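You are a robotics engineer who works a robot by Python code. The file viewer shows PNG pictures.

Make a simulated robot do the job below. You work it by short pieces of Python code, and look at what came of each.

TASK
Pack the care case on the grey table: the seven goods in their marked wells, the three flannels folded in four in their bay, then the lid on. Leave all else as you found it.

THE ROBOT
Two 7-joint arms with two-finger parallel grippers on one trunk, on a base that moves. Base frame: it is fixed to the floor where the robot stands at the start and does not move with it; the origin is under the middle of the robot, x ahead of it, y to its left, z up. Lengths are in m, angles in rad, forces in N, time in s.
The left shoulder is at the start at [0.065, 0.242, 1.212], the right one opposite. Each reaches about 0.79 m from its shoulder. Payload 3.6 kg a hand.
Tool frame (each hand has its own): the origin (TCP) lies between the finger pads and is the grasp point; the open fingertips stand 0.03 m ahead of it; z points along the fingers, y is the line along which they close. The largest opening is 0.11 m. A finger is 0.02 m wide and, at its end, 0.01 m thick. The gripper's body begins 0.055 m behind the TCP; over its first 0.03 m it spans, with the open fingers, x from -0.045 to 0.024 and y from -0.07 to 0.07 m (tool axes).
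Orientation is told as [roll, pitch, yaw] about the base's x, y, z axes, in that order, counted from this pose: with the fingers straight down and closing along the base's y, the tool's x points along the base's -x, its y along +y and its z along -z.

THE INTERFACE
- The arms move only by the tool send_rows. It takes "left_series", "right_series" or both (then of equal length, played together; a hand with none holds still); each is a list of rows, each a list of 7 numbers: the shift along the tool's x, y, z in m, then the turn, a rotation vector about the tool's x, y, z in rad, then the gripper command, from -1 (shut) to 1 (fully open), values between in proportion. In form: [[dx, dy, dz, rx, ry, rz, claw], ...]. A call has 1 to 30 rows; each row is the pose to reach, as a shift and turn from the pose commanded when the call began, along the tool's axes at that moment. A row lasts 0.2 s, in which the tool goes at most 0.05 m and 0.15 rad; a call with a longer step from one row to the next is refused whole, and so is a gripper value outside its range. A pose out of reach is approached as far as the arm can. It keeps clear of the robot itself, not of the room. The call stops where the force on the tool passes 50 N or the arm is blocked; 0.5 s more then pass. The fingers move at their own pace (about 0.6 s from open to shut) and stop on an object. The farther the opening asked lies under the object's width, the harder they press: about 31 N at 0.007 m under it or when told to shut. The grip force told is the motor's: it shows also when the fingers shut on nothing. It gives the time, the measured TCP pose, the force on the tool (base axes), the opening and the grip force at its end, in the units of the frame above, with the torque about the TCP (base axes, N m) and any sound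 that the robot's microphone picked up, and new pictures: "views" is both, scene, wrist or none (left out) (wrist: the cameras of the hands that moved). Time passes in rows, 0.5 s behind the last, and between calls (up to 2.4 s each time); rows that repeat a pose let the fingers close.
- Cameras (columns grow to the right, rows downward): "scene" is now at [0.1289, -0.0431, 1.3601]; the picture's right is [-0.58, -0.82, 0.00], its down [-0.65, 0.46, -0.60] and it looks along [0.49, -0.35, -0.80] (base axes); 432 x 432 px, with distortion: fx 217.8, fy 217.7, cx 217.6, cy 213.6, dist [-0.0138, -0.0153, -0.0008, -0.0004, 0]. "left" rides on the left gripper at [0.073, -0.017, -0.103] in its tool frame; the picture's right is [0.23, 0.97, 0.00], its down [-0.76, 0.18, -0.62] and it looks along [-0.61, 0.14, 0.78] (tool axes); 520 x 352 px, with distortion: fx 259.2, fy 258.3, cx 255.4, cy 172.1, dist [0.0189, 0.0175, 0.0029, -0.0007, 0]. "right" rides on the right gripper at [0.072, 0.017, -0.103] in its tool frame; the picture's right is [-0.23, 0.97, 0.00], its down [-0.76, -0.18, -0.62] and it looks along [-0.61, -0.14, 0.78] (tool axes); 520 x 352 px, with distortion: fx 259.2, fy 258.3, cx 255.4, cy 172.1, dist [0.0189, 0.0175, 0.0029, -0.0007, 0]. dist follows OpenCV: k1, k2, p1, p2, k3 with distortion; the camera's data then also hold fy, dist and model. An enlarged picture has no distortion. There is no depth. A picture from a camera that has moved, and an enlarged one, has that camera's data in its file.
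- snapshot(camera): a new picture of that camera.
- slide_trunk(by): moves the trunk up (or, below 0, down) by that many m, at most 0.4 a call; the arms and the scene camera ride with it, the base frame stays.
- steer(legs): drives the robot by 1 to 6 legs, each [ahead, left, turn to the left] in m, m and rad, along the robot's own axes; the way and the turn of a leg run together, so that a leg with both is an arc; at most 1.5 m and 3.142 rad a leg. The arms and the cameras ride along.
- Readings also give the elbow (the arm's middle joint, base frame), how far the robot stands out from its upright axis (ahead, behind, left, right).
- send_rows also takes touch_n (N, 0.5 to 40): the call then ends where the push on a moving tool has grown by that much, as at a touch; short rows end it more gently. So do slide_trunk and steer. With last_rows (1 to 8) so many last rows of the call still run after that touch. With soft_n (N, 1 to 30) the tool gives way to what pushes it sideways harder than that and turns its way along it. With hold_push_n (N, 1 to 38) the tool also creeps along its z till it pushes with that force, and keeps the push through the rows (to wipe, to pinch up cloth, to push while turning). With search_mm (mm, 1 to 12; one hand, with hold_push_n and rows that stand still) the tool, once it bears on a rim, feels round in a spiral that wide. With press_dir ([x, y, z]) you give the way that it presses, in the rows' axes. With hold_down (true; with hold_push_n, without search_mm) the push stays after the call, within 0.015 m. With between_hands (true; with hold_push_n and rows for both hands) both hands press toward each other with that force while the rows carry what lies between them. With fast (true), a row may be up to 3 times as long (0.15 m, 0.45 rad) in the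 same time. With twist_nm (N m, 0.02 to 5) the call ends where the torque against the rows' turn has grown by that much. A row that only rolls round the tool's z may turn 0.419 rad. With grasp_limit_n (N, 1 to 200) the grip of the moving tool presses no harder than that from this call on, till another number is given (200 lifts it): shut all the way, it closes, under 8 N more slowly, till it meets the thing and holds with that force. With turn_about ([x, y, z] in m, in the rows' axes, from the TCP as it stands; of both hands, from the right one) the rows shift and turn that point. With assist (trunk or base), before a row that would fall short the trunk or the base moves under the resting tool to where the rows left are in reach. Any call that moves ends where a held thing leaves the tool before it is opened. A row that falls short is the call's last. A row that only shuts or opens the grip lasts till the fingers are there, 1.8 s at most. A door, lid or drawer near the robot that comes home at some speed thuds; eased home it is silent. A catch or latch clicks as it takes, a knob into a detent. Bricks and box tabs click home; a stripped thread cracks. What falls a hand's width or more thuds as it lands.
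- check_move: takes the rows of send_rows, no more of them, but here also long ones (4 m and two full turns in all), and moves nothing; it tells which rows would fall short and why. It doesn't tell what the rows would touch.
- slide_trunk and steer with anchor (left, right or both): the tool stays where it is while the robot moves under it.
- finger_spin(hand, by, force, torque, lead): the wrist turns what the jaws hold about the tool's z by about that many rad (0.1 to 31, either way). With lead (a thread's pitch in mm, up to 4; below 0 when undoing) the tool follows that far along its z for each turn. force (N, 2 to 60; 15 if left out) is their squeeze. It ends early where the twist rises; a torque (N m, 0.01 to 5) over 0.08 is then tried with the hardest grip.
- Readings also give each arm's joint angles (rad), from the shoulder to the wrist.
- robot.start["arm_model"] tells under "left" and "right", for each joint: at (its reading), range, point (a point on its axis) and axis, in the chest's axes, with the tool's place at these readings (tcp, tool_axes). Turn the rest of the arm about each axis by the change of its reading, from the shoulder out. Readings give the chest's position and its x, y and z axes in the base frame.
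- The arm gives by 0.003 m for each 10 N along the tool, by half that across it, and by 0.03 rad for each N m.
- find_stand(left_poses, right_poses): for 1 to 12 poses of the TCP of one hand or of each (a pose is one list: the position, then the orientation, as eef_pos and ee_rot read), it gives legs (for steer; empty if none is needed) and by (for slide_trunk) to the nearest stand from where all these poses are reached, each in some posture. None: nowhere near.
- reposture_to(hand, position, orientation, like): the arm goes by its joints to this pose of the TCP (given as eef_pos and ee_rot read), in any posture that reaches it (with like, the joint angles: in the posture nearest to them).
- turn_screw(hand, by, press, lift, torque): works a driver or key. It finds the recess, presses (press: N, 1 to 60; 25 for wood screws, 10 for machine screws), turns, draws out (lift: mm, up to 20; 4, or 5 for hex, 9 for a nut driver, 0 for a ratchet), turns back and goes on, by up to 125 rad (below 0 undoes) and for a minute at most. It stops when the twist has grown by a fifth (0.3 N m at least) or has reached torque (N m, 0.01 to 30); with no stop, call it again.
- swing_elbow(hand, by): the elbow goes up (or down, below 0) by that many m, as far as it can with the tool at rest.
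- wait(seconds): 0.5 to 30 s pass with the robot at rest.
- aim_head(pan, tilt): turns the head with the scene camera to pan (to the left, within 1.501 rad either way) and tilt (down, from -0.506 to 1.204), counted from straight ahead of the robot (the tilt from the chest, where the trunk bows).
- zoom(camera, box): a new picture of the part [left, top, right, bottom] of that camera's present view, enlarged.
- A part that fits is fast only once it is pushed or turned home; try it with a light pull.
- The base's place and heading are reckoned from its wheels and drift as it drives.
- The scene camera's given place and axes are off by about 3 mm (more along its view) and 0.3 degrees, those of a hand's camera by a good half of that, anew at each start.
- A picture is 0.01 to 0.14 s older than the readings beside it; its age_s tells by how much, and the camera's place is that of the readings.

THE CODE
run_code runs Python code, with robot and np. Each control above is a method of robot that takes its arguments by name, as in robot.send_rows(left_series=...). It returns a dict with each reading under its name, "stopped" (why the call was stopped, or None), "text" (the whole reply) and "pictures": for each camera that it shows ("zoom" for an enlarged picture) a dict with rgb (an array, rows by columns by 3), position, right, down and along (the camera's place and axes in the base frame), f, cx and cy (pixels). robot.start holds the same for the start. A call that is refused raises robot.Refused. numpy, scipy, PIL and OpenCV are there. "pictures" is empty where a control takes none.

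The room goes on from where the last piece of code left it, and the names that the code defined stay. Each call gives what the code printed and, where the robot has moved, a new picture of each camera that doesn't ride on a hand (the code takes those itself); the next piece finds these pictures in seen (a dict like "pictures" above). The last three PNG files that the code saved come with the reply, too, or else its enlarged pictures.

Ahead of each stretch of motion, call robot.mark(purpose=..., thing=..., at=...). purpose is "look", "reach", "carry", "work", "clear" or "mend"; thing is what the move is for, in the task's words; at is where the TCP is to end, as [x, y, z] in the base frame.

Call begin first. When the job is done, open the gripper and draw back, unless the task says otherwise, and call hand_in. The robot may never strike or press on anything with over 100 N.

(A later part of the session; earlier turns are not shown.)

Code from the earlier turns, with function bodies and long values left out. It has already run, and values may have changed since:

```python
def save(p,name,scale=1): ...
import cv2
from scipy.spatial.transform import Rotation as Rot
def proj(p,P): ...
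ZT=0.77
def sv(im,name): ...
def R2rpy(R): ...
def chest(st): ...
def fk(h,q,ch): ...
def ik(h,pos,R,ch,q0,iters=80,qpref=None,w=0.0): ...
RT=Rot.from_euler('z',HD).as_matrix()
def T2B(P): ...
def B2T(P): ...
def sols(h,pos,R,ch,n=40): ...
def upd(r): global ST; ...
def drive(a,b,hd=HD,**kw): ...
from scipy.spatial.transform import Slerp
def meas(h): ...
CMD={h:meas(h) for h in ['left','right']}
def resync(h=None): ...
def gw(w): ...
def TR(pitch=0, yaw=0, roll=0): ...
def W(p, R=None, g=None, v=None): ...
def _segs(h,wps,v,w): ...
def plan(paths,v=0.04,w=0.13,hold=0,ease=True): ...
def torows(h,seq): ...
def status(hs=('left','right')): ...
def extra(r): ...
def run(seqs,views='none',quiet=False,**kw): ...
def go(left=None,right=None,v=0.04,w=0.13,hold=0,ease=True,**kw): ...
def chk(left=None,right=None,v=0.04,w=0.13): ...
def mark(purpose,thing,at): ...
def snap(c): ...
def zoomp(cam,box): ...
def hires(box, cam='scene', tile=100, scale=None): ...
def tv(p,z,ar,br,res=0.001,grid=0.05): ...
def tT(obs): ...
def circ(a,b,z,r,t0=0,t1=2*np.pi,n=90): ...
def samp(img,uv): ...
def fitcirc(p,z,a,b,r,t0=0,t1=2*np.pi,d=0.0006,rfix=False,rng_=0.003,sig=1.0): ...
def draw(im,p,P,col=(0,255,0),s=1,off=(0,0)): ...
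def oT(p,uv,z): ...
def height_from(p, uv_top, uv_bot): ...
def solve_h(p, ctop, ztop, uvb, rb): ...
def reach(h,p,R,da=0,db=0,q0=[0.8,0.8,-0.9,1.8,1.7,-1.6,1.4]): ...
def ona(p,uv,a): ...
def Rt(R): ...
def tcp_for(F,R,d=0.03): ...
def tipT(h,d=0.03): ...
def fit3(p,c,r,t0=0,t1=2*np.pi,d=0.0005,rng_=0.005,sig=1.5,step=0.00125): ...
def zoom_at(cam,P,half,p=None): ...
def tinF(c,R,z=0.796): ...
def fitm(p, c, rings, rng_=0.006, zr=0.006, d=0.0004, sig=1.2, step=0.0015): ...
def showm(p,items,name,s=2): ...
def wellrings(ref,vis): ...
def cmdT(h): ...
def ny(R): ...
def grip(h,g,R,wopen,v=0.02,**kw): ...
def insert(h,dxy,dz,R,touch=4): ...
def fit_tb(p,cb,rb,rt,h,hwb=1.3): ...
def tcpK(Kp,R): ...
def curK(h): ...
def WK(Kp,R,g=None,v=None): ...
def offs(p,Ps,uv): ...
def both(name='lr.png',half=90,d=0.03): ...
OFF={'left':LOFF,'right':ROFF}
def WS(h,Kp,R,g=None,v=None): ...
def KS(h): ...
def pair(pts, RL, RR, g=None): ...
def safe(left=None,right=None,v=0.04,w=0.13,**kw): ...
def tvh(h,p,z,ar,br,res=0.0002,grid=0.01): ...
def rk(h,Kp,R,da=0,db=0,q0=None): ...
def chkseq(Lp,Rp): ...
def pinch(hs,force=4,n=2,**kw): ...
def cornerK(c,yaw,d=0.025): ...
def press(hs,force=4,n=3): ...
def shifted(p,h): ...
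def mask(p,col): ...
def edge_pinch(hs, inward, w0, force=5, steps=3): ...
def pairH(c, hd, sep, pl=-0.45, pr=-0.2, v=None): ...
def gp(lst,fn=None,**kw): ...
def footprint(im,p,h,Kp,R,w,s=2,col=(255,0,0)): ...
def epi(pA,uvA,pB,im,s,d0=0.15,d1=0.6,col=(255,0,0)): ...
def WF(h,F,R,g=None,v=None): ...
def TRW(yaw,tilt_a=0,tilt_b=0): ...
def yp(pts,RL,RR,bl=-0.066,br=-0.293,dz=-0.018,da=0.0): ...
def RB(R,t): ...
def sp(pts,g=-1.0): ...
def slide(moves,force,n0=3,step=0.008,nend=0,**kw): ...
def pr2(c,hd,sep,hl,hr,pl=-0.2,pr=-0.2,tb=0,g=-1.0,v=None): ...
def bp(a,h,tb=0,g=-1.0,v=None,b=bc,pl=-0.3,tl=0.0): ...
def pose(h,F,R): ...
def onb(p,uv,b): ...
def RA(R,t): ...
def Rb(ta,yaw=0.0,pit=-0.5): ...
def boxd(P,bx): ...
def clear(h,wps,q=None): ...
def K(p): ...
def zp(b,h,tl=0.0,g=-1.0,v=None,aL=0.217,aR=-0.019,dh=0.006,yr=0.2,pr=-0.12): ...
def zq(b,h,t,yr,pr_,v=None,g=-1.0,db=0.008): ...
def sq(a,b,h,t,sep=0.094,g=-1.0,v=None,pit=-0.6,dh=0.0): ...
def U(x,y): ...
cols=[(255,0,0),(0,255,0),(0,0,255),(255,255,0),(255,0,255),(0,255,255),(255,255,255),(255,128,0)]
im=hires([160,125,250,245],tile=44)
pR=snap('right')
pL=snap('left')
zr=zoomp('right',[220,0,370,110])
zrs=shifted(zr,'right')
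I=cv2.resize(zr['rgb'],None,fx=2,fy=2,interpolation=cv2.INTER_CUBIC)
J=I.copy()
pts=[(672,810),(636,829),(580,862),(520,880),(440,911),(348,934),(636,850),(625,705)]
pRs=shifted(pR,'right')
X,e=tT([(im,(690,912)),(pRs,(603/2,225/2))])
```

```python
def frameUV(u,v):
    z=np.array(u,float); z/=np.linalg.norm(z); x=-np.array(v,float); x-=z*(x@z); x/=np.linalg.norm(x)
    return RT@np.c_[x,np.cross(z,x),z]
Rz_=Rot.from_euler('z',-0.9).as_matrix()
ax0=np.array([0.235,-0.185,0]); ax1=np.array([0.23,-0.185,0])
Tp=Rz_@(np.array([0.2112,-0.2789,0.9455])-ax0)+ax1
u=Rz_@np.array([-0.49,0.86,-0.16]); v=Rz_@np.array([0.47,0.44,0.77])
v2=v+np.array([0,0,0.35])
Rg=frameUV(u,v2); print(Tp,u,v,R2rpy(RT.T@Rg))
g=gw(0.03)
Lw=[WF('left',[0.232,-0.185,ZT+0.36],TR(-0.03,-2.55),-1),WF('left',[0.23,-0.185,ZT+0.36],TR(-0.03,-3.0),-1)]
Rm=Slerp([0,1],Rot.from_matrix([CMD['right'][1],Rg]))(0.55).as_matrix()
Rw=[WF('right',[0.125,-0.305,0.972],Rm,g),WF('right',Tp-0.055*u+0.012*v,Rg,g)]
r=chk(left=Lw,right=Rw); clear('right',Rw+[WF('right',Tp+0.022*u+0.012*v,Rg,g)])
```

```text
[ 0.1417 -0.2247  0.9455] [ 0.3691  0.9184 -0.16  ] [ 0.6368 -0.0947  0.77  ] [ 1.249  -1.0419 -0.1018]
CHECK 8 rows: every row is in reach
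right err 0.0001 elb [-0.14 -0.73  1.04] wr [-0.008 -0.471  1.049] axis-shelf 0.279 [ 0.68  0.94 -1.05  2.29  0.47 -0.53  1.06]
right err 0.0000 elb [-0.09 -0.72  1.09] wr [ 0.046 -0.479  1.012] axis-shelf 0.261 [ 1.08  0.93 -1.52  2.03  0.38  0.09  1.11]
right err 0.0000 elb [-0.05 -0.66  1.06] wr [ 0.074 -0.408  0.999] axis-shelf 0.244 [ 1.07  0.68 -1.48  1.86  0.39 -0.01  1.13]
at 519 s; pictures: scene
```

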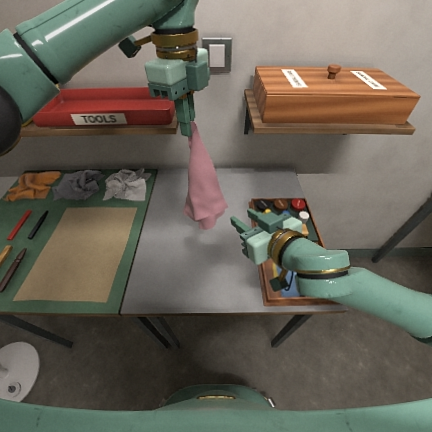

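```python
mark('reach','pink flannel',Tp-0.055*u+0.012*v)
r=safe(left=Lw,right=Rw,w=0.09)
```

```text
CHECK 11 rows: every row is in reach
L T [ 0.2246 -0.2017  1.171 ] rpy [-0.001 -0.03  -2.997] F [ 0.2 -0.1 -0.1] w 0.0019 gf 31.1 q [ 1.84  0.12 -1.27  1.06  2.56 -2.51 -1.03] elb [0.05 0.   1.26]
R T [ 0.1159 -0.3047  0.9822] rpy [ 1.253 -1.046 -0.105] F [-1.  -1.9 -1.6] w 0.0294 gf 0.1 q [ 1.13  0.93 -1.57  2.03  0.68  0.11  0.81] elb [-0.09 -0.72  1.1 ]
  >> left joints allow a turn about the tool's z of: [2.269, -4.538]
  >> right joints allow a turn about the tool's z of: [2.967, -5.585]
at 522 s; pictures: scene
```

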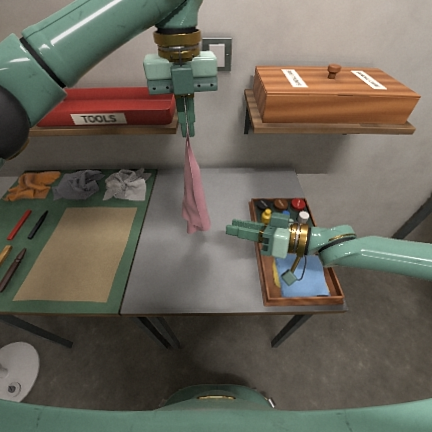

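```python
im=hires([180,190,250,255],tile=40); sv(im['rgb'],'h.png'); print(im['rgb'].shape)
zr=zoom_at('right',tipT('right',0.06),70); zrs=shifted(zr,'right')
I=cv2.resize(zr['rgb'],None,fx=2,fy=2,interpolation=cv2.INTER_CUBIC); sv(I,'z2.png')
print(proj(im,T2B(Tp)),proj(zrs,T2B(Tp))*2)
```

```text
(701, 755, 3)
[297.0879 414.0406] [511.4918 197.5084]
at 523 s; pictures: h.png, z2.png
```

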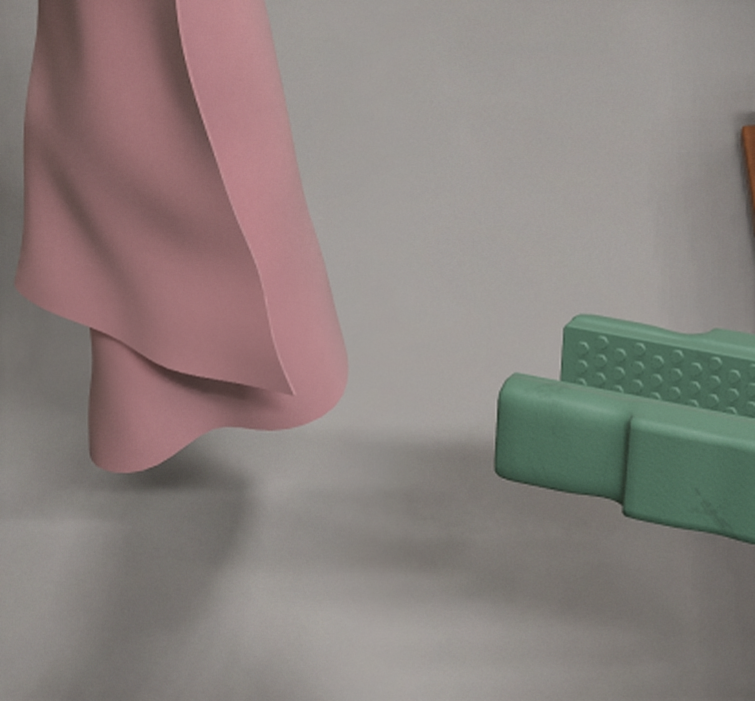

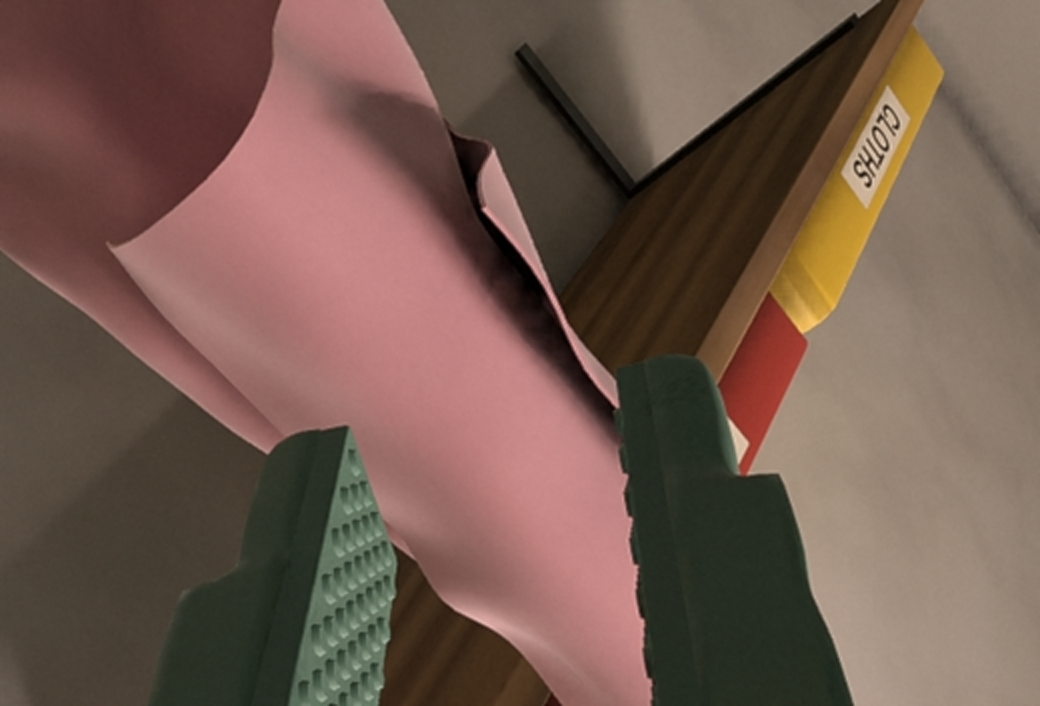

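```python
def alongcurve(pA,uvA,pB,curve):
    best=None
    c=np.array(curve,float); t=np.linspace(0,len(c)-1,200); cc=np.c_[np.interp(t,range(len(c)),c[:,0]),np.interp(t,range(len(c)),c[:,1])]
    for q in cc:
        X,e=tT([(pA,uvA),(pB,tuple(q))])
        if best is None or sum(e)<best[1]: best=(X,sum(e),q)
    return best
T_,e=tT([(im,(293,394)),(zrs,(483/2,208/2))]); print('tip',T_.round(4),e)
top=np.array([(483,208),(520,255),(548,295),(570,335),(595,378),(618,410)])/2
low=np.array([(483,208),(478,190),(482,170),(493,146),(470,138),(450,130)])/2
for a_ in [(275,345),(258,270),(235,205)]: print('top',alongcurve(im,a_,zrs,top))
for a_ in [(240,384),(170,368),(120,340)]: print('low',alongcurve(im,a_,zrs,low))
X,e=tT([(im,(564,325)),(zrs,(396/2,560/2))]); print('far finger top corner',X.round(4),e)
Fr=tipT('right')-OFF['right']; Rt_=RT.T@CMD['right'][1]
print(Fr, 'expected',(Fr-0.01*Rt_[:,0]-0.0147*Rt_[:,1]).round(4), Rt_.round(3))
```

```text
tip [ 0.1479 -0.2234  0.9443] [0.0004, 0.0004]
top (array([ 0.1509, -0.22  ,  0.9586]), 0.0, array([270.2714, 142.1734]))
top (array([ 0.157, -0.217,  0.977]), 0.0, array([298.598 , 190.5276]))
top (array([ 0.1648, -0.2107,  0.9867]), 0.0048, array([309., 205.]))
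low (array([ 0.1533, -0.2113,  0.9418]), 0.0, array([239.9146,  90.4271]))
low (array([ 0.1592, -0.1949,  0.9404]), 0.0, array([245.6156,  74.9296]))
low (array([ 0.1671, -0.1829,  0.941 ]), 0.0, array([245.7538,  74.6281]))
far finger top corner [ 0.1499 -0.283   0.9649] [0.0011, 0.0011]
[ 0.129  -0.2762  0.9645] expected [ 0.1455 -0.2826  0.9661] [[-0.502 -0.783  0.368]
 [ 0.051  0.398  0.916]
 [-0.863  0.479 -0.16 ]]
at 523 s; pictures: none, as the robot has not moved
```

```python
u=np.array([0.365,0.92,-0.126]); v=np.array([0.3,0.1,0.94]); Rg=frameUV(u,v); Rt_=RT.T@Rg
vv=-Rt_[:,0]; nn=Rt_[:,1]; print(nn)
cor=np.array([-0.004,0,0.001])+0.002*nn
g=gw(0.025)
Fg=T_+0.023*u+0.013*vv+cor
Rw=[WF('right',Fg-0.045*u,Rg,g,0.025),WF('right',Fg,Rg,g,0.018)]
mark('reach','pink flannel',Fg)
r=safe(right=Rw)
im=hires([180,190,250,255],tile=40); sv(im['rgb'],'h.png')
zr=zoom_at('right',tipT('right',0.03),60); sv(cv2.resize(zr['rgb'],None,fx=2,fy=2,interpolation=cv2.INTER_CUBIC),'z2.png')
```

```text
[-0.8898  0.3863  0.2429]
CHECK 6 rows: every row is in reach
R T [ 0.1407 -0.2298  0.9725] rpy [ 1.105 -1.291  0.073] F [-0.1 -2.1 -1.1] w 0.0262 gf 0.0 q [ 1.02  0.67 -1.44  1.87  0.57  0.    0.66] elb [-0.06 -0.66  1.05]
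  >> right joints allow a turn about the tool's z of: [4.538, -6.283]
at 525 s; pictures: scene, h.png, z2.png
```

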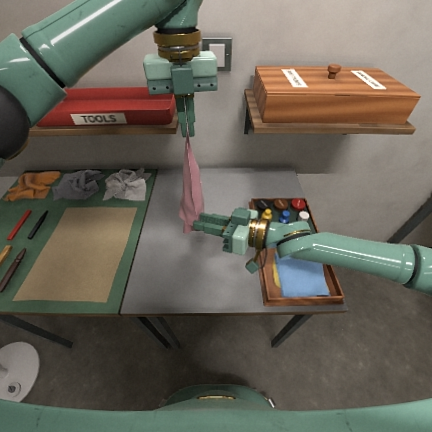

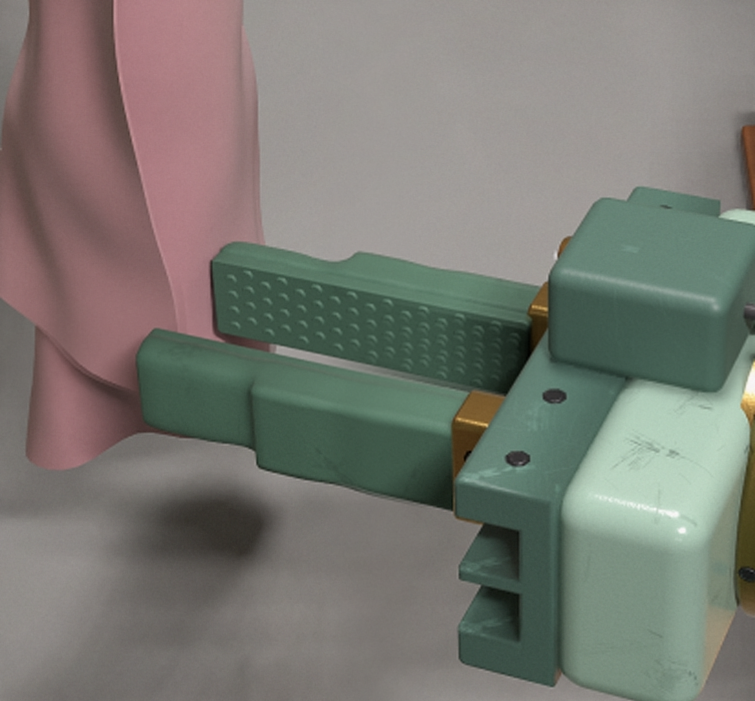

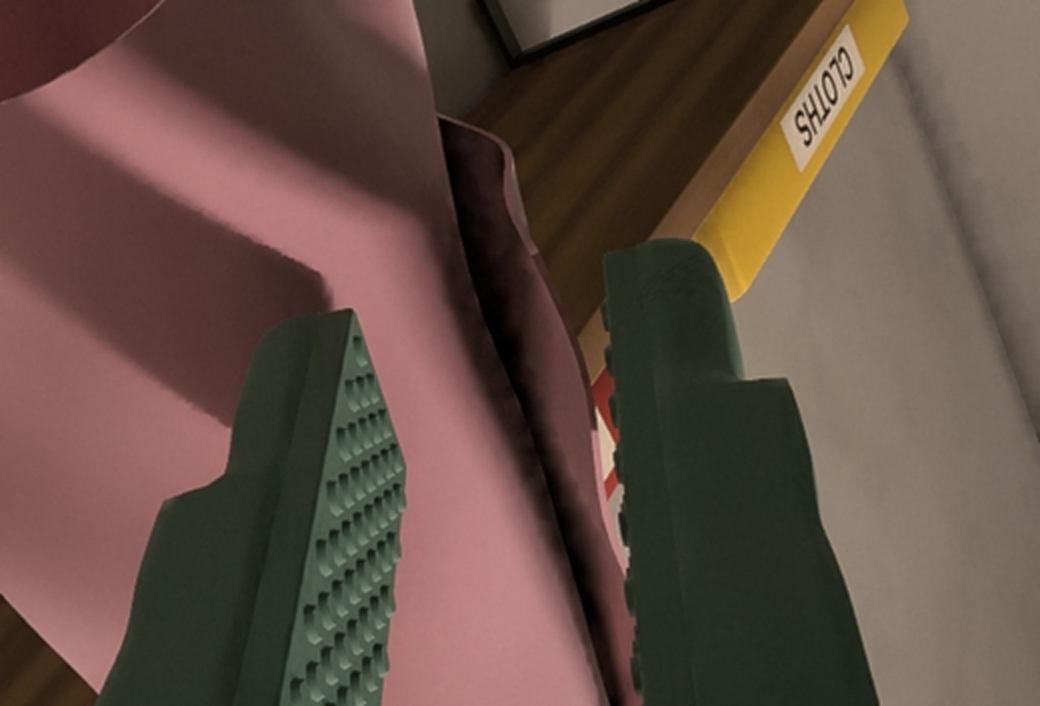

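```python
g=gw(0.021)
Fg2=Fg+0.010*nn+0.003*u
mark('reach','pink flannel',Fg2)
r=safe(right=[WF('right',Fg2,Rg,g,0.012)],hold=1)
im=hires([180,190,250,255],tile=40); sv(im['rgb'],'h.png')
zr=zoom_at('right',tipT('right',0.03),60); sv(cv2.resize(zr['rgb'],None,fx=2,fy=2,interpolation=cv2.INTER_CUBIC),'z2.png')
```

```text
CHECK 1 rows: every row is in reach
R T [ 0.1336 -0.2229  0.9742] rpy [ 1.103 -1.291  0.073] F [-0.3 -2.  -1.1] w 0.0205 gf 0.0 q [ 0.99  0.66 -1.4   1.9   0.57 -0.05  0.66] elb [-0.06 -0.66  1.04]
  >> right joints allow a turn about the tool's z of: [3.316, -6.283]
at 527 s; pictures: scene, h.png, z2.png
```

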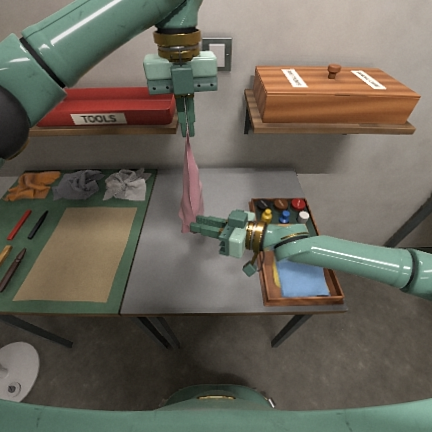

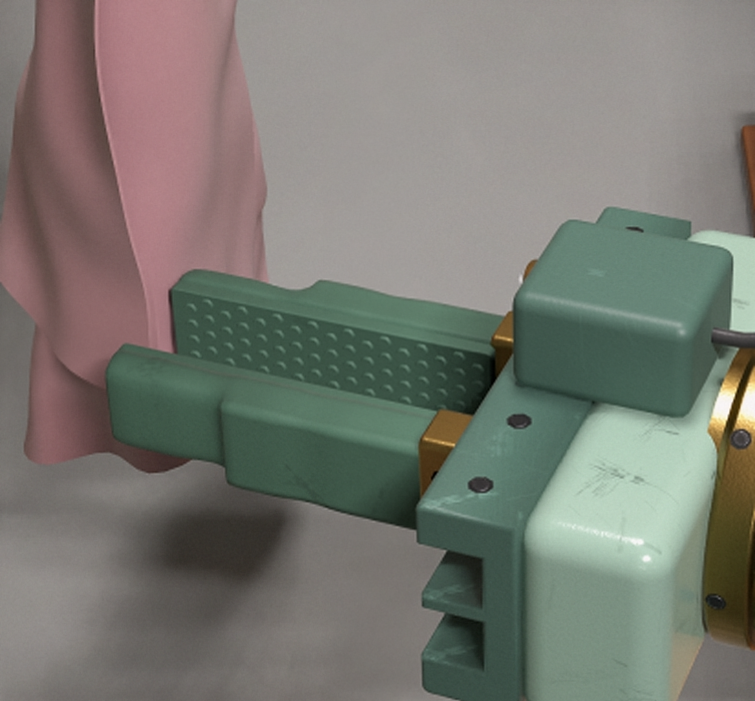

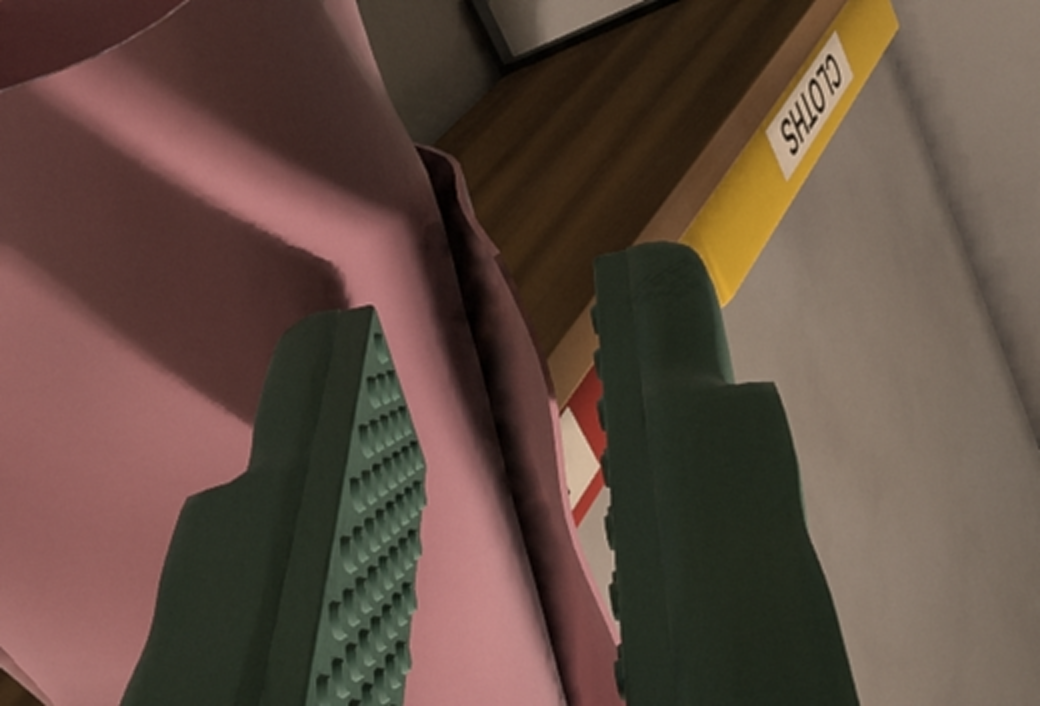

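```python
Fg3=Fg2-0.02*u-0.004*nn-0.003*vv
mark('mend','pink flannel',Fg3)
r=safe(right=[WF('right',Fg3,Rg,g,0.012)],hold=1)
```

```text
CHECK 3 rows: every row is in reach
R T [ 0.1284 -0.243   0.9729] rpy [ 1.103 -1.291  0.075] F [-0.2 -1.7 -1. ] w 0.0205 gf 0.0 q [ 1.    0.72 -1.42  1.93  0.56 -0.    0.65] elb [-0.07 -0.67  1.05]
  >> right joints allow a turn about the tool's z of: [4.538, -6.283]
at 528 s; pictures: scene
```

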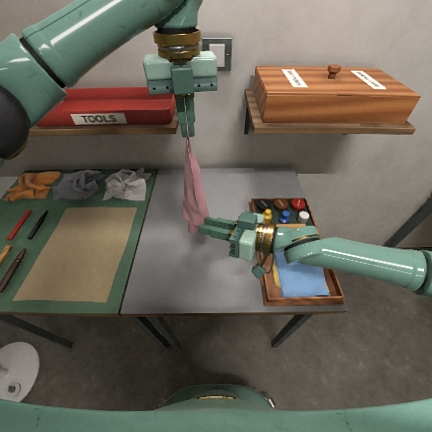

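```python
im=hires([180,190,250,255],tile=40); sv(im['rgb'],'h.png')
zr=zoom_at('right',tipT('right',0.03),60); zrs=shifted(zr,'right'); sv(cv2.resize(zr['rgb'],None,fx=2,fy=2,interpolation=cv2.INTER_CUBIC),'z2.png')
```

```text
at 530 s; pictures: h.png, z2.png
```

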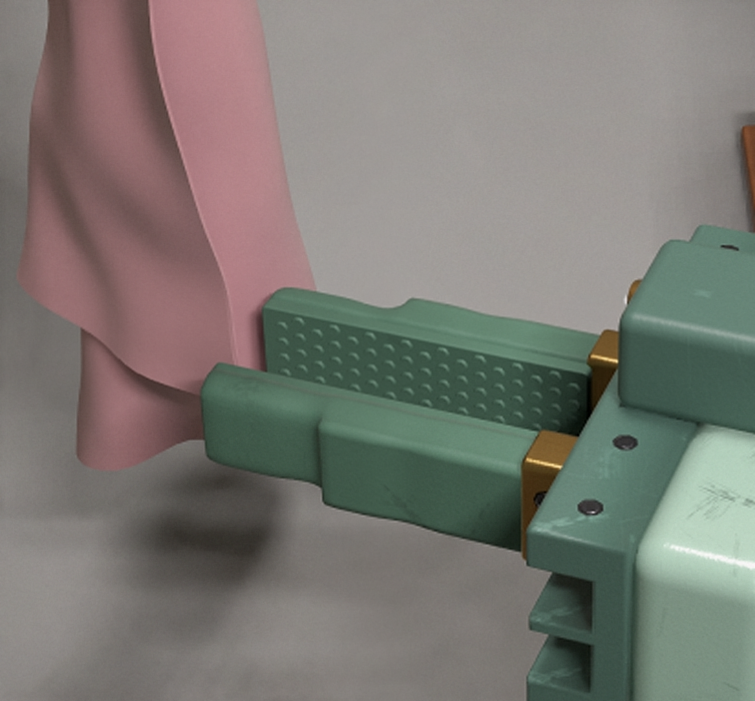

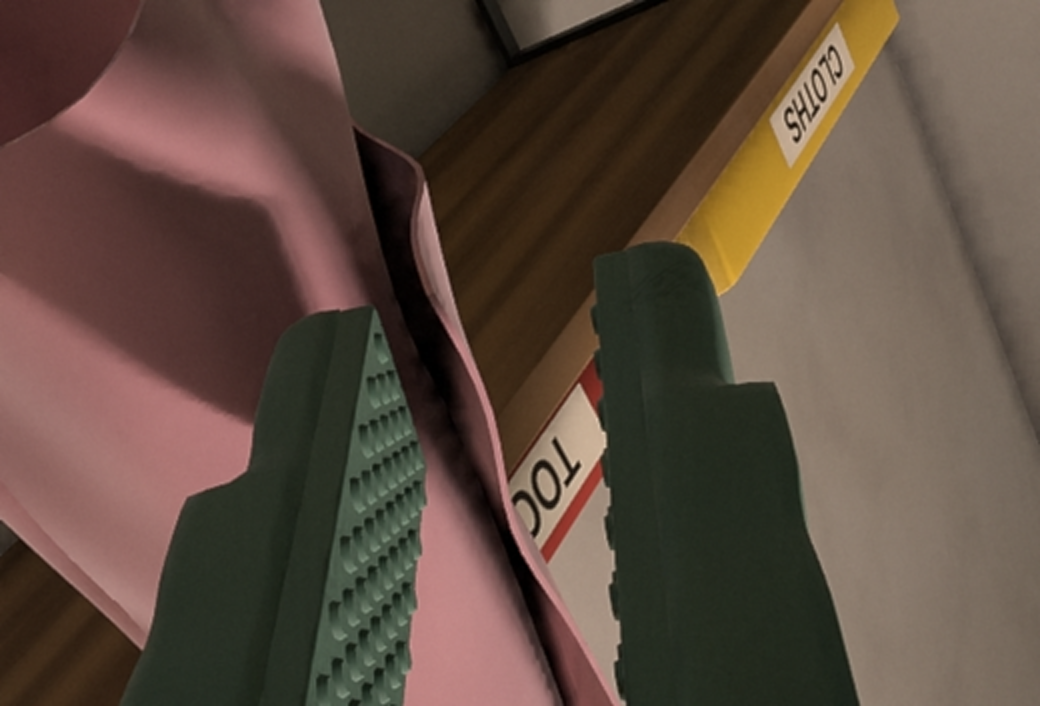

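```python
top=np.array([(433,303),(452,335),(470,372),(488,415),(497,460),(505,510),(525,548),(560,610),(612,700)])/2
low=np.array([(433,303),(420,275),(412,240),(415,200),(420,172),(400,150),(358,128)])/2
Fr=tipT('right')-OFF['right']; Rt_=RT.T@CMD['right'][1]
def tf(X): return (Rt_.T@(X-Fr)).round(4)
for a_ in [(234,360),(229,300),(215,240),(190,180)]:
    X,e,q=alongcurve(im,a_,zrs,top); print('top',X.round(4),tf(X),round(e,4),q*2)
for a_ in [(200,393),(160,382),(130,367),(85,330)]:
    X,e,q=alongcurve(im,a_,zrs,low); print('low',X.round(4),tf(X),round(e,4),q*2)
X,e=tT([(im,(264,304)),(zrs,(425/2,490/2))]); print('far finger top corner',tf(X),e)
```

```text
top [ 0.1509 -0.2107  0.9534] [-0.     -0.0077  0.0072] 0.0 [452.0905 335.1859]
top [ 0.1547 -0.2103  0.9697] [-0.0168 -0.007   0.0068] 0.0 [498.1256 467.0352]
top [ 0.1592 -0.208   0.9845] [-0.0323 -0.0065  0.0088] 0.0 [534.4975 564.8241]
top [ 0.1632 -0.2034  0.9992] [-0.0476 -0.0047  0.0126] 0.0 [576.4623 638.4925]
low [ 0.1519 -0.2022  0.9402] [ 0.0121 -0.0086  0.017 ] 0.0 [416.8844 189.4472]
low [ 0.1575 -0.1929  0.9381] [ 0.0125 -0.0104  0.0279] 0.001 [402.9146 153.206 ]
low [ 0.1618 -0.1861  0.939 ] [ 0.0103 -0.0114  0.0356] 0.0022 [401.7085 151.8794]
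low [ 0.1703 -0.1751  0.9418] [ 0.005  -0.014   0.0486] 0.0014 [402.3116 152.5427]
far finger top corner [-0.0135 -0.0136  0.0011] [0.0008, 0.0008]
at 530 s; pictures: none, as the robot has not moved
```

```python
Fc=Fg3.copy(); ux,uy,uz=(RT.T@Rg).T
Fg4=Fc+0.031*uz+0.013*uy-0.001*ux
Rw=[WF('right',Fc+0.012*uz+0.0005*uy,Rg,g,0.007),WF('right',Fc+0.019*uz+0.010*uy,Rg,g,0.007),WF('right',Fg4,Rg,g,0.007)]
mark('reach','pink flannel',Fg4)
r=safe(right=Rw)
im=hires([180,190,250,255],tile=40); sv(im['rgb'],'h.png')
zr=zoom_at('right',tipT('right',0.03),60); zrs=shifted(zr,'right'); sv(cv2.resize(zr['rgb'],None,fx=2,fy=2,interpolation=cv2.INTER_CUBIC),'z2.png')
```

```text
CHECK 7 rows: every row is in reach
R T [ 0.1285 -0.2099  0.9735] rpy [ 1.105 -1.291  0.073] F [-0.4 -2.1 -1.1] w 0.0205 gf 0.0 q [ 0.95  0.62 -1.37  1.9   0.56 -0.09  0.66] elb [-0.06 -0.65  1.03]
  >> right joints allow a turn about the tool's z of: [3.316, -6.283]
at 532 s; pictures: scene, h.png, z2.png
```

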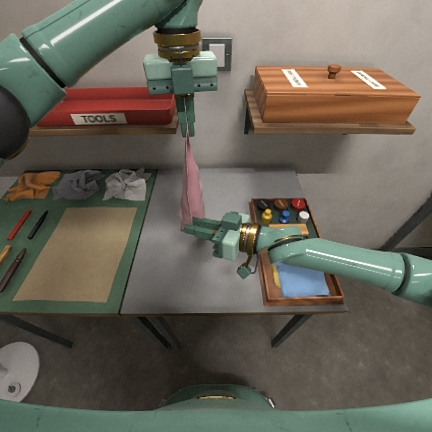

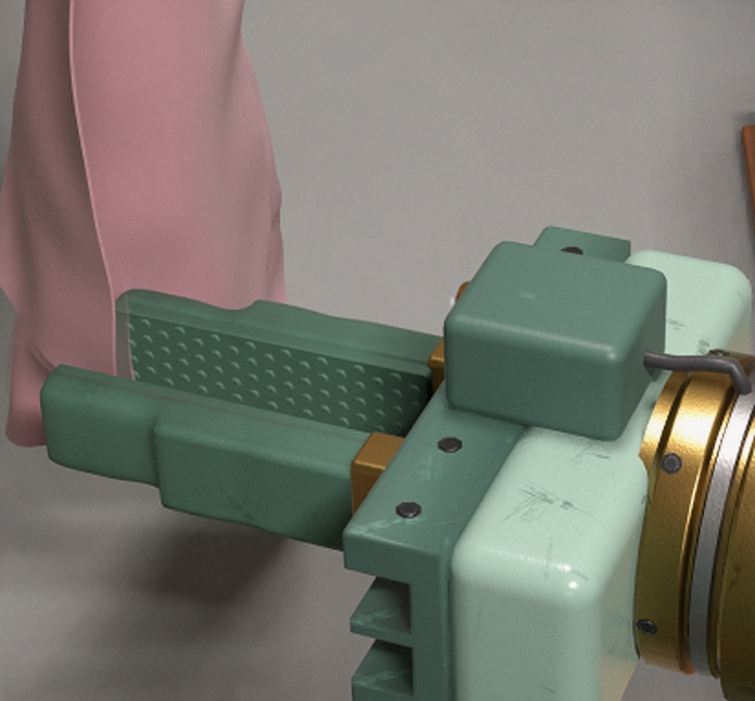

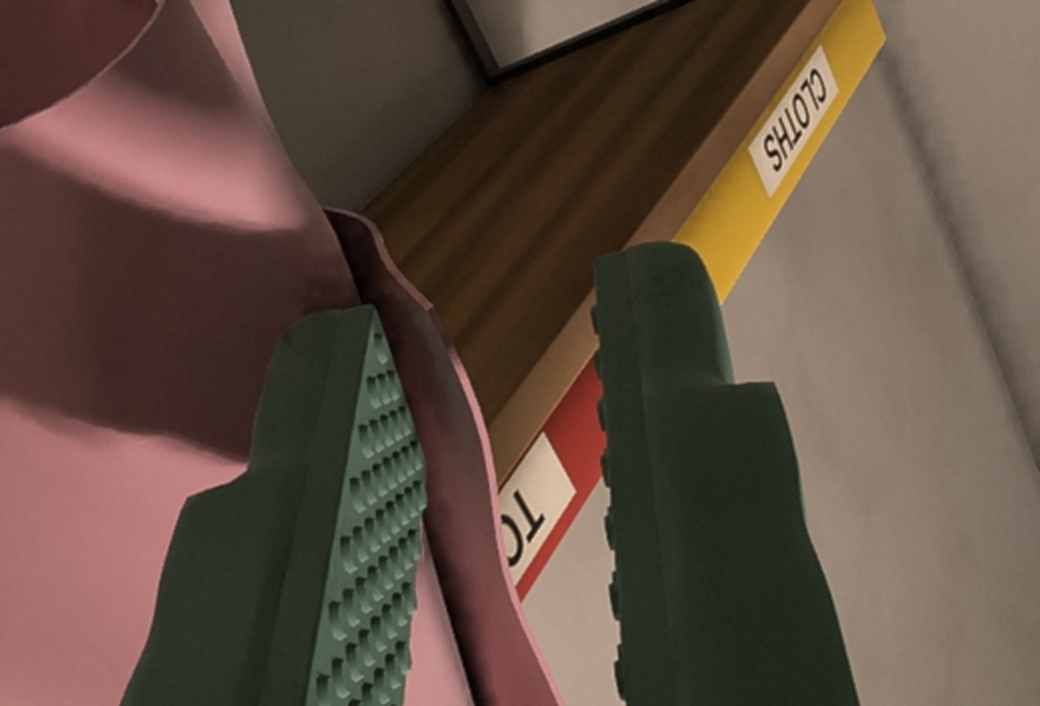

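```python
im=hires([165,190,225,250],tile=36); sv(im['rgb'],'h.png')
zr=zoom_at('right',tipT('right',0.03),60); zrs=shifted(zr,'right'); sv(cv2.resize(zr['rgb'],None,fx=2,fy=2,interpolation=cv2.INTER_CUBIC),'z2.png')
zl=zoomp('left',[150,0,370,150]); sv(cv2.resize(zl['rgb'],None,fx=2,fy=2,interpolation=cv2.INTER_CUBIC),'z3.png')
```

```text
at 532 s; pictures: h.png, z2.png, z3.png
```

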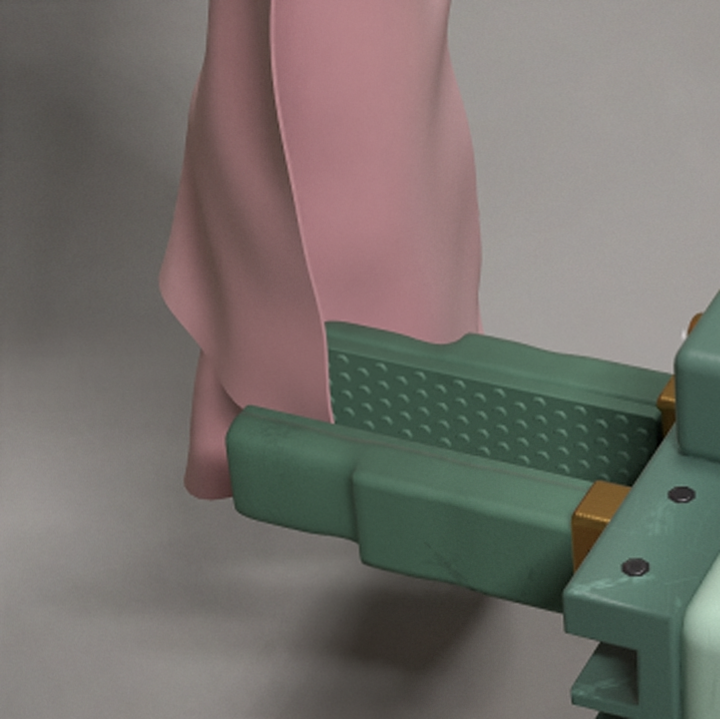

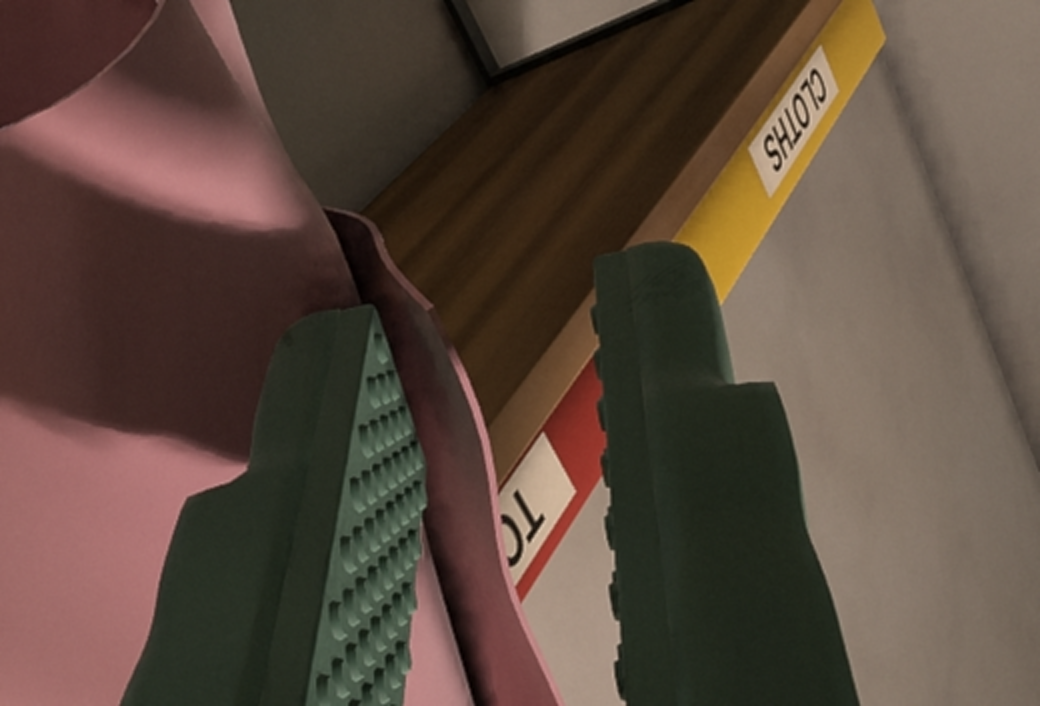

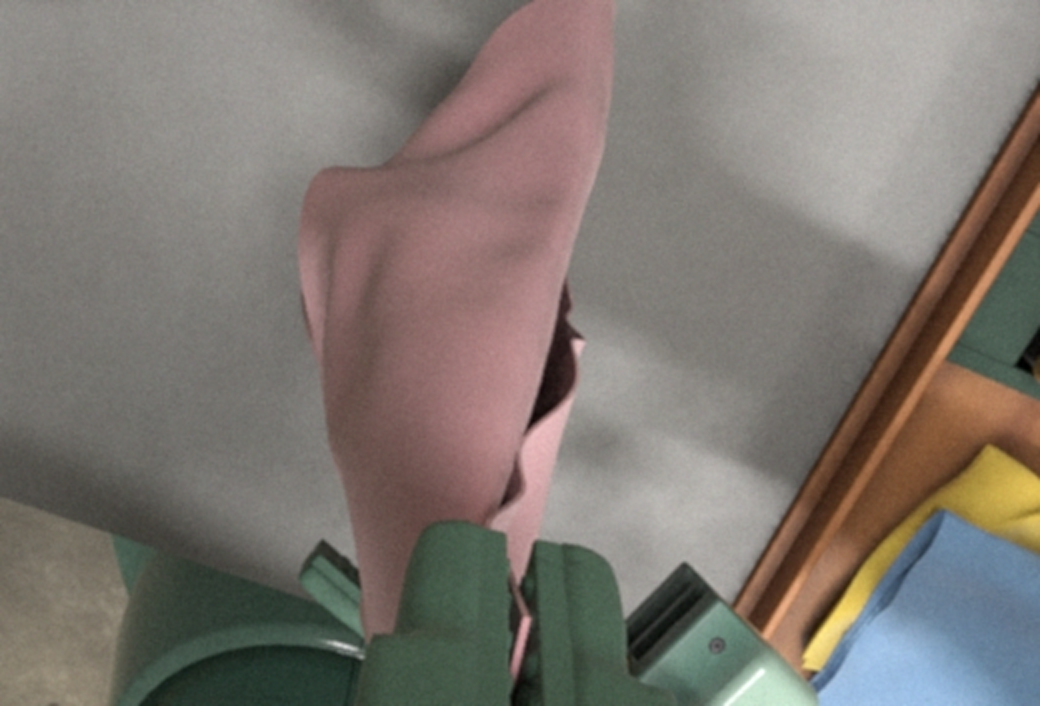

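```python
piv=Fg4-0.0103*uy
def about(ang,adv=0,dy=0):
    Q=Rot.from_euler('z',ang).as_matrix(); R=RT@Q@RT.T@Rg
    F=piv+Q@(Fg4-piv)+adv*(Q@uz)+dy*(Q@uy)
    return F,R
F1,R1=about(-0.27,0.0); F2,R2=about(-0.55,0.004,-0.003)
Rw=[WF('right',F1,R1,g,0.01),WF('right',F2,R2,g,0.01)]
clear('right',Rw)
mark('reach','pink flannel',F2)
r=safe(right=Rw,w=0.09)
```

```text
right err 0.0001 elb [-0.13 -0.6   0.95] wr [ 0.009 -0.354  0.997] axis-shelf 0.284 [ 0.54  0.45 -1.    2.02  0.27 -0.49  0.83]
right err 0.0000 elb [-0.2  -0.53  0.91] wr [-0.027 -0.309  0.996] axis-shelf 0.293 [ 0.28  0.19 -0.85  2.04 -0.07 -0.71  0.91]
CHECK 8 rows: every row is in reach
R T [ 0.1238 -0.1953  0.9724] rpy [ 1.077 -1.295 -0.449] F [-1.3 -1.9 -1.1] w 0.0205 gf 0.1 q [ 0.24  0.15 -0.8   2.04 -0.01 -0.7   0.79] elb [-0.21 -0.51  0.9 ]
  >> right joints allow a turn about the tool's z of: [0.873, -6.283]
at 535 s; pictures: scene
```

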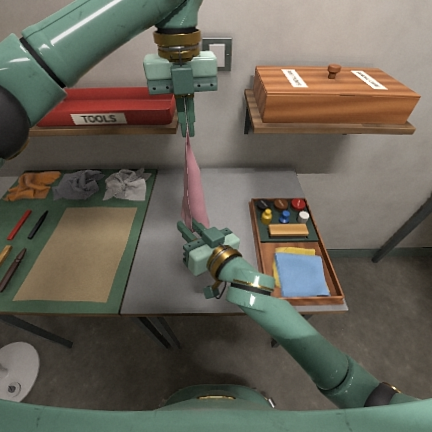

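```python
im=hires([165,190,225,250],tile=36); sv(im['rgb'],'h.png')
zr=zoom_at('right',tipT('right',0.03),60); zrs=shifted(zr,'right'); sv(cv2.resize(zr['rgb'],None,fx=2,fy=2,interpolation=cv2.INTER_CUBIC),'z2.png')
```

```text
at 537 s; pictures: h.png, z2.png
```

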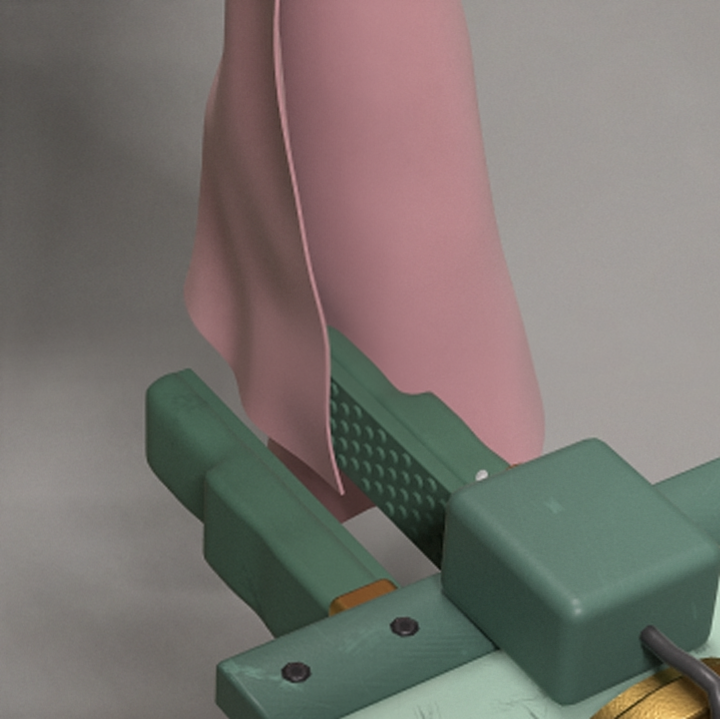

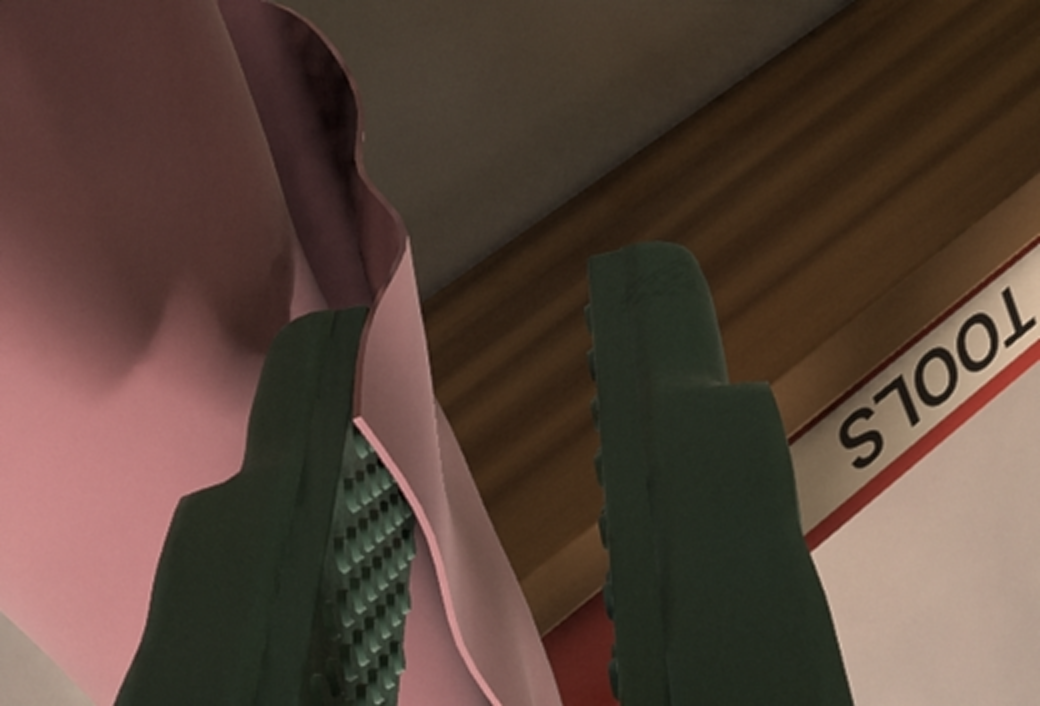

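```python
F3,_=about(-0.55,0.011,-0.004); F4,_=about(-0.55,0.012,-0.011)
mark('reach','pink flannel',F4)
r=go(right=[WF('right',F3,R2,g,0.007)],quiet=True)
r=go(right=[WF('right',F4,R2,-1.0,0.007)],hold=1)
im=hires([165,190,225,250],tile=36); sv(im['rgb'],'h.png')
zr=zoom_at('right',tipT('right',0.03),60); zrs=shifted(zr,'right'); sv(cv2.resize(zr['rgb'],None,fx=2,fy=2,interpolation=cv2.INTER_CUBIC),'z2.png')
```

```text
>> right joints allow a turn about the tool's z of: [0.873, -6.283]
R T [ 0.1342 -0.1968  0.9691] rpy [ 1.077 -1.295 -0.447] F [-1.5 -2.  -1.1] w 0.0019 gf 31.1 q [ 0.26  0.16 -0.79  2.01  0.   -0.68  0.79] elb [-0.2  -0.52  0.9 ]
  >> right joints allow a turn about the tool's z of: [0.873, -6.283]
at 540 s; pictures: scene, h.png, z2.png
```

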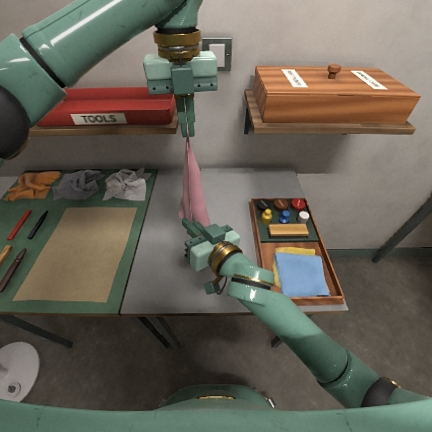

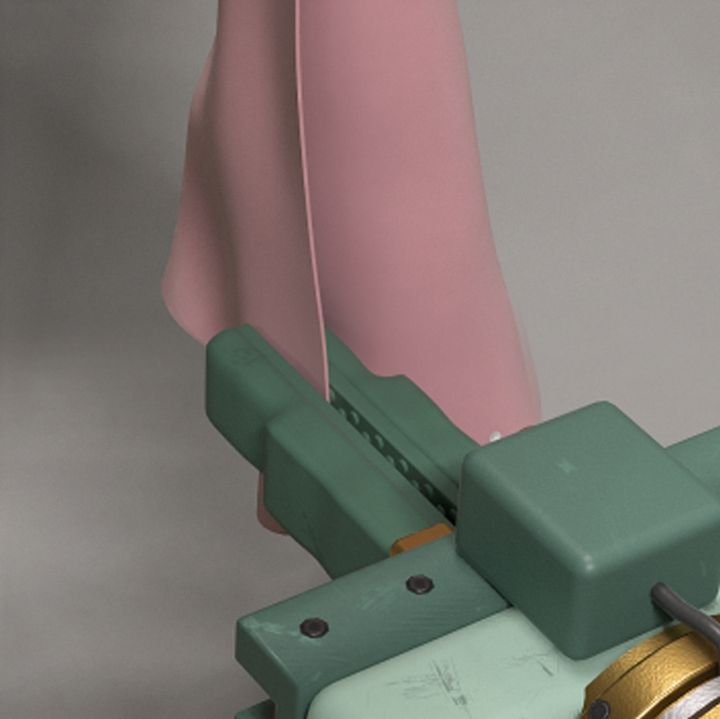

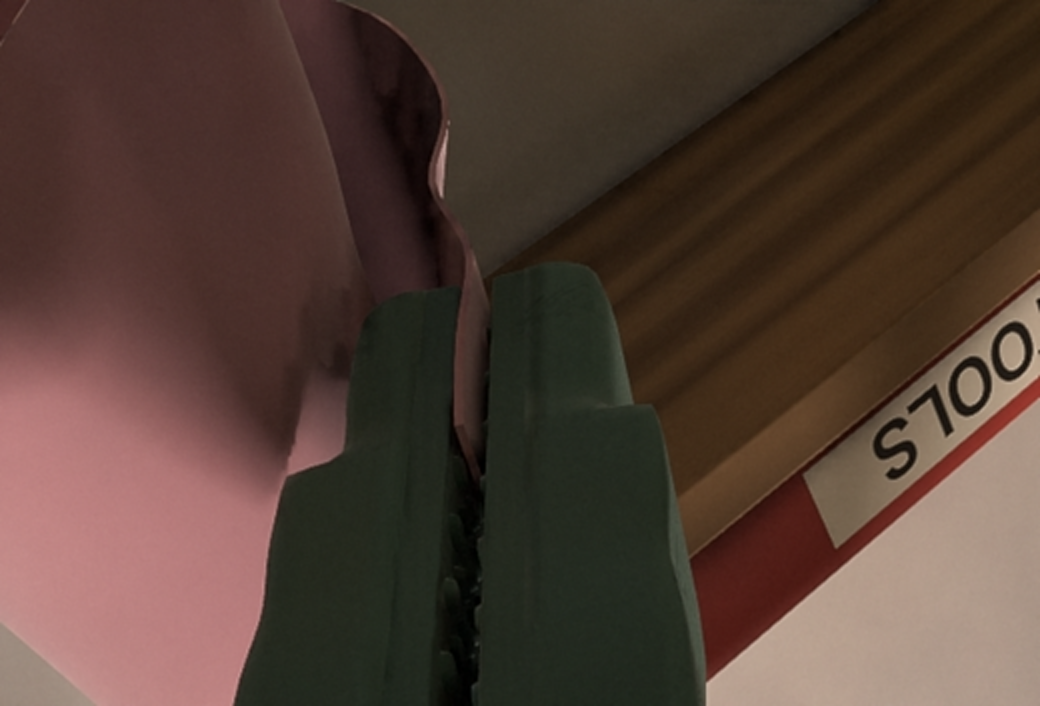

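```python
ZP=lambda b,h,tl=0.0,**k: zp(b,h,tl,**{**dict(yr=0.68,pr=-0.1,aR=-0.015,aL=0.221),**k})
lst=[(WF('left',[0.228,-0.175,ZT+0.34],TR(-0.04,-3.05),-1),WF('right',[0.10,-0.19,ZT+0.205],TR(-0.9,0.65),-1)),
     (WF('left',[0.225,-0.14,ZT+0.315],TR(-0.05,-3.1),-1),WF('right',[0.03,-0.15,ZT+0.26],TR(-0.42,0.68),-1)),
     ZP(-0.085,0.285,aR=-0.008)]
r=gp(lst,fn=chk)
clear('right',[x[1] for x in lst])
```

```text
CHECK 12 rows: every row is in reach
right err 0.0000 elb [-0.19 -0.42  0.91] wr [-0.039 -0.295  1.125] axis-shelf 0.312 [ 0.3  -0.14 -0.71  2.27  0.59 -1.95  0.68]
right err 0.2686 elb [-0.25 -0.35  0.93] wr [-0.051 -0.266  1.111] axis-shelf 0.343 [ 0.07 -0.38 -0.68  2.21  0.37 -2.84  0.56]
right err 0.4163 elb [-0.32 -0.35  0.93] wr [-0.099 -0.193  1.038] axis-shelf 0.364 [-0.15 -0.38 -0.85  1.99 -0.15 -2.84  0.38]
at 541 s; pictures: scene
```

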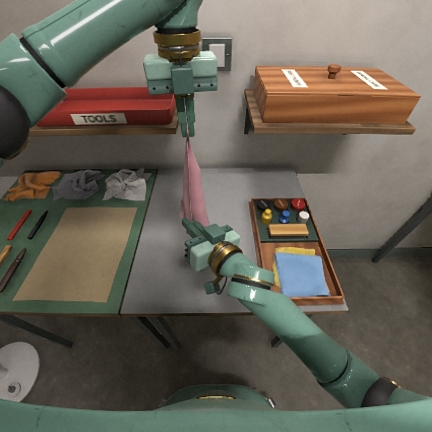

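```python
mark('work','pink flannel',[-0.008,-0.085,ZT+0.29])
r=gp(lst,v=0.03,w=0.11)
im=hires([110,130,230,300],tile=64); sv(im['rgb'],'h.png')
pl=snap('left'); pr_=snap('right')
sv(np.hstack([cv2.resize(pl['rgb'],None,fx=1.5,fy=1.5),cv2.resize(pr_['rgb'],None,fx=1.5,fy=1.5)]),'lr.png')
```

```text
CHECK 14 rows: every row is in reach
L T [ 0.2161 -0.1012  1.0954] rpy [ 0.002 -0.049 -3.14 ] F [0.3 0.2 0.1] w 0.0019 gf 30.9 q [ 1.65  0.45 -1.25  1.39  2.44 -2.41 -1.28] elb [0.04 0.1  1.21]
R T [-0.0134 -0.0877  1.1045] rpy [ 0.004 -0.099  0.677] F [-4.2  1.3  1.5] w 0.0019 gf 31.2 q [ 1.87 -0.26 -1.44  1.6   2.3  -1.96  1.83] elb [ 0.03 -0.38  1.27]
  >> left joints allow a turn about the tool's z of: [1.92, -5.061]
  >> right joints allow a turn about the tool's z of: [1.92, -5.411]
at 547 s; pictures: scene, h.png, lr.png
```

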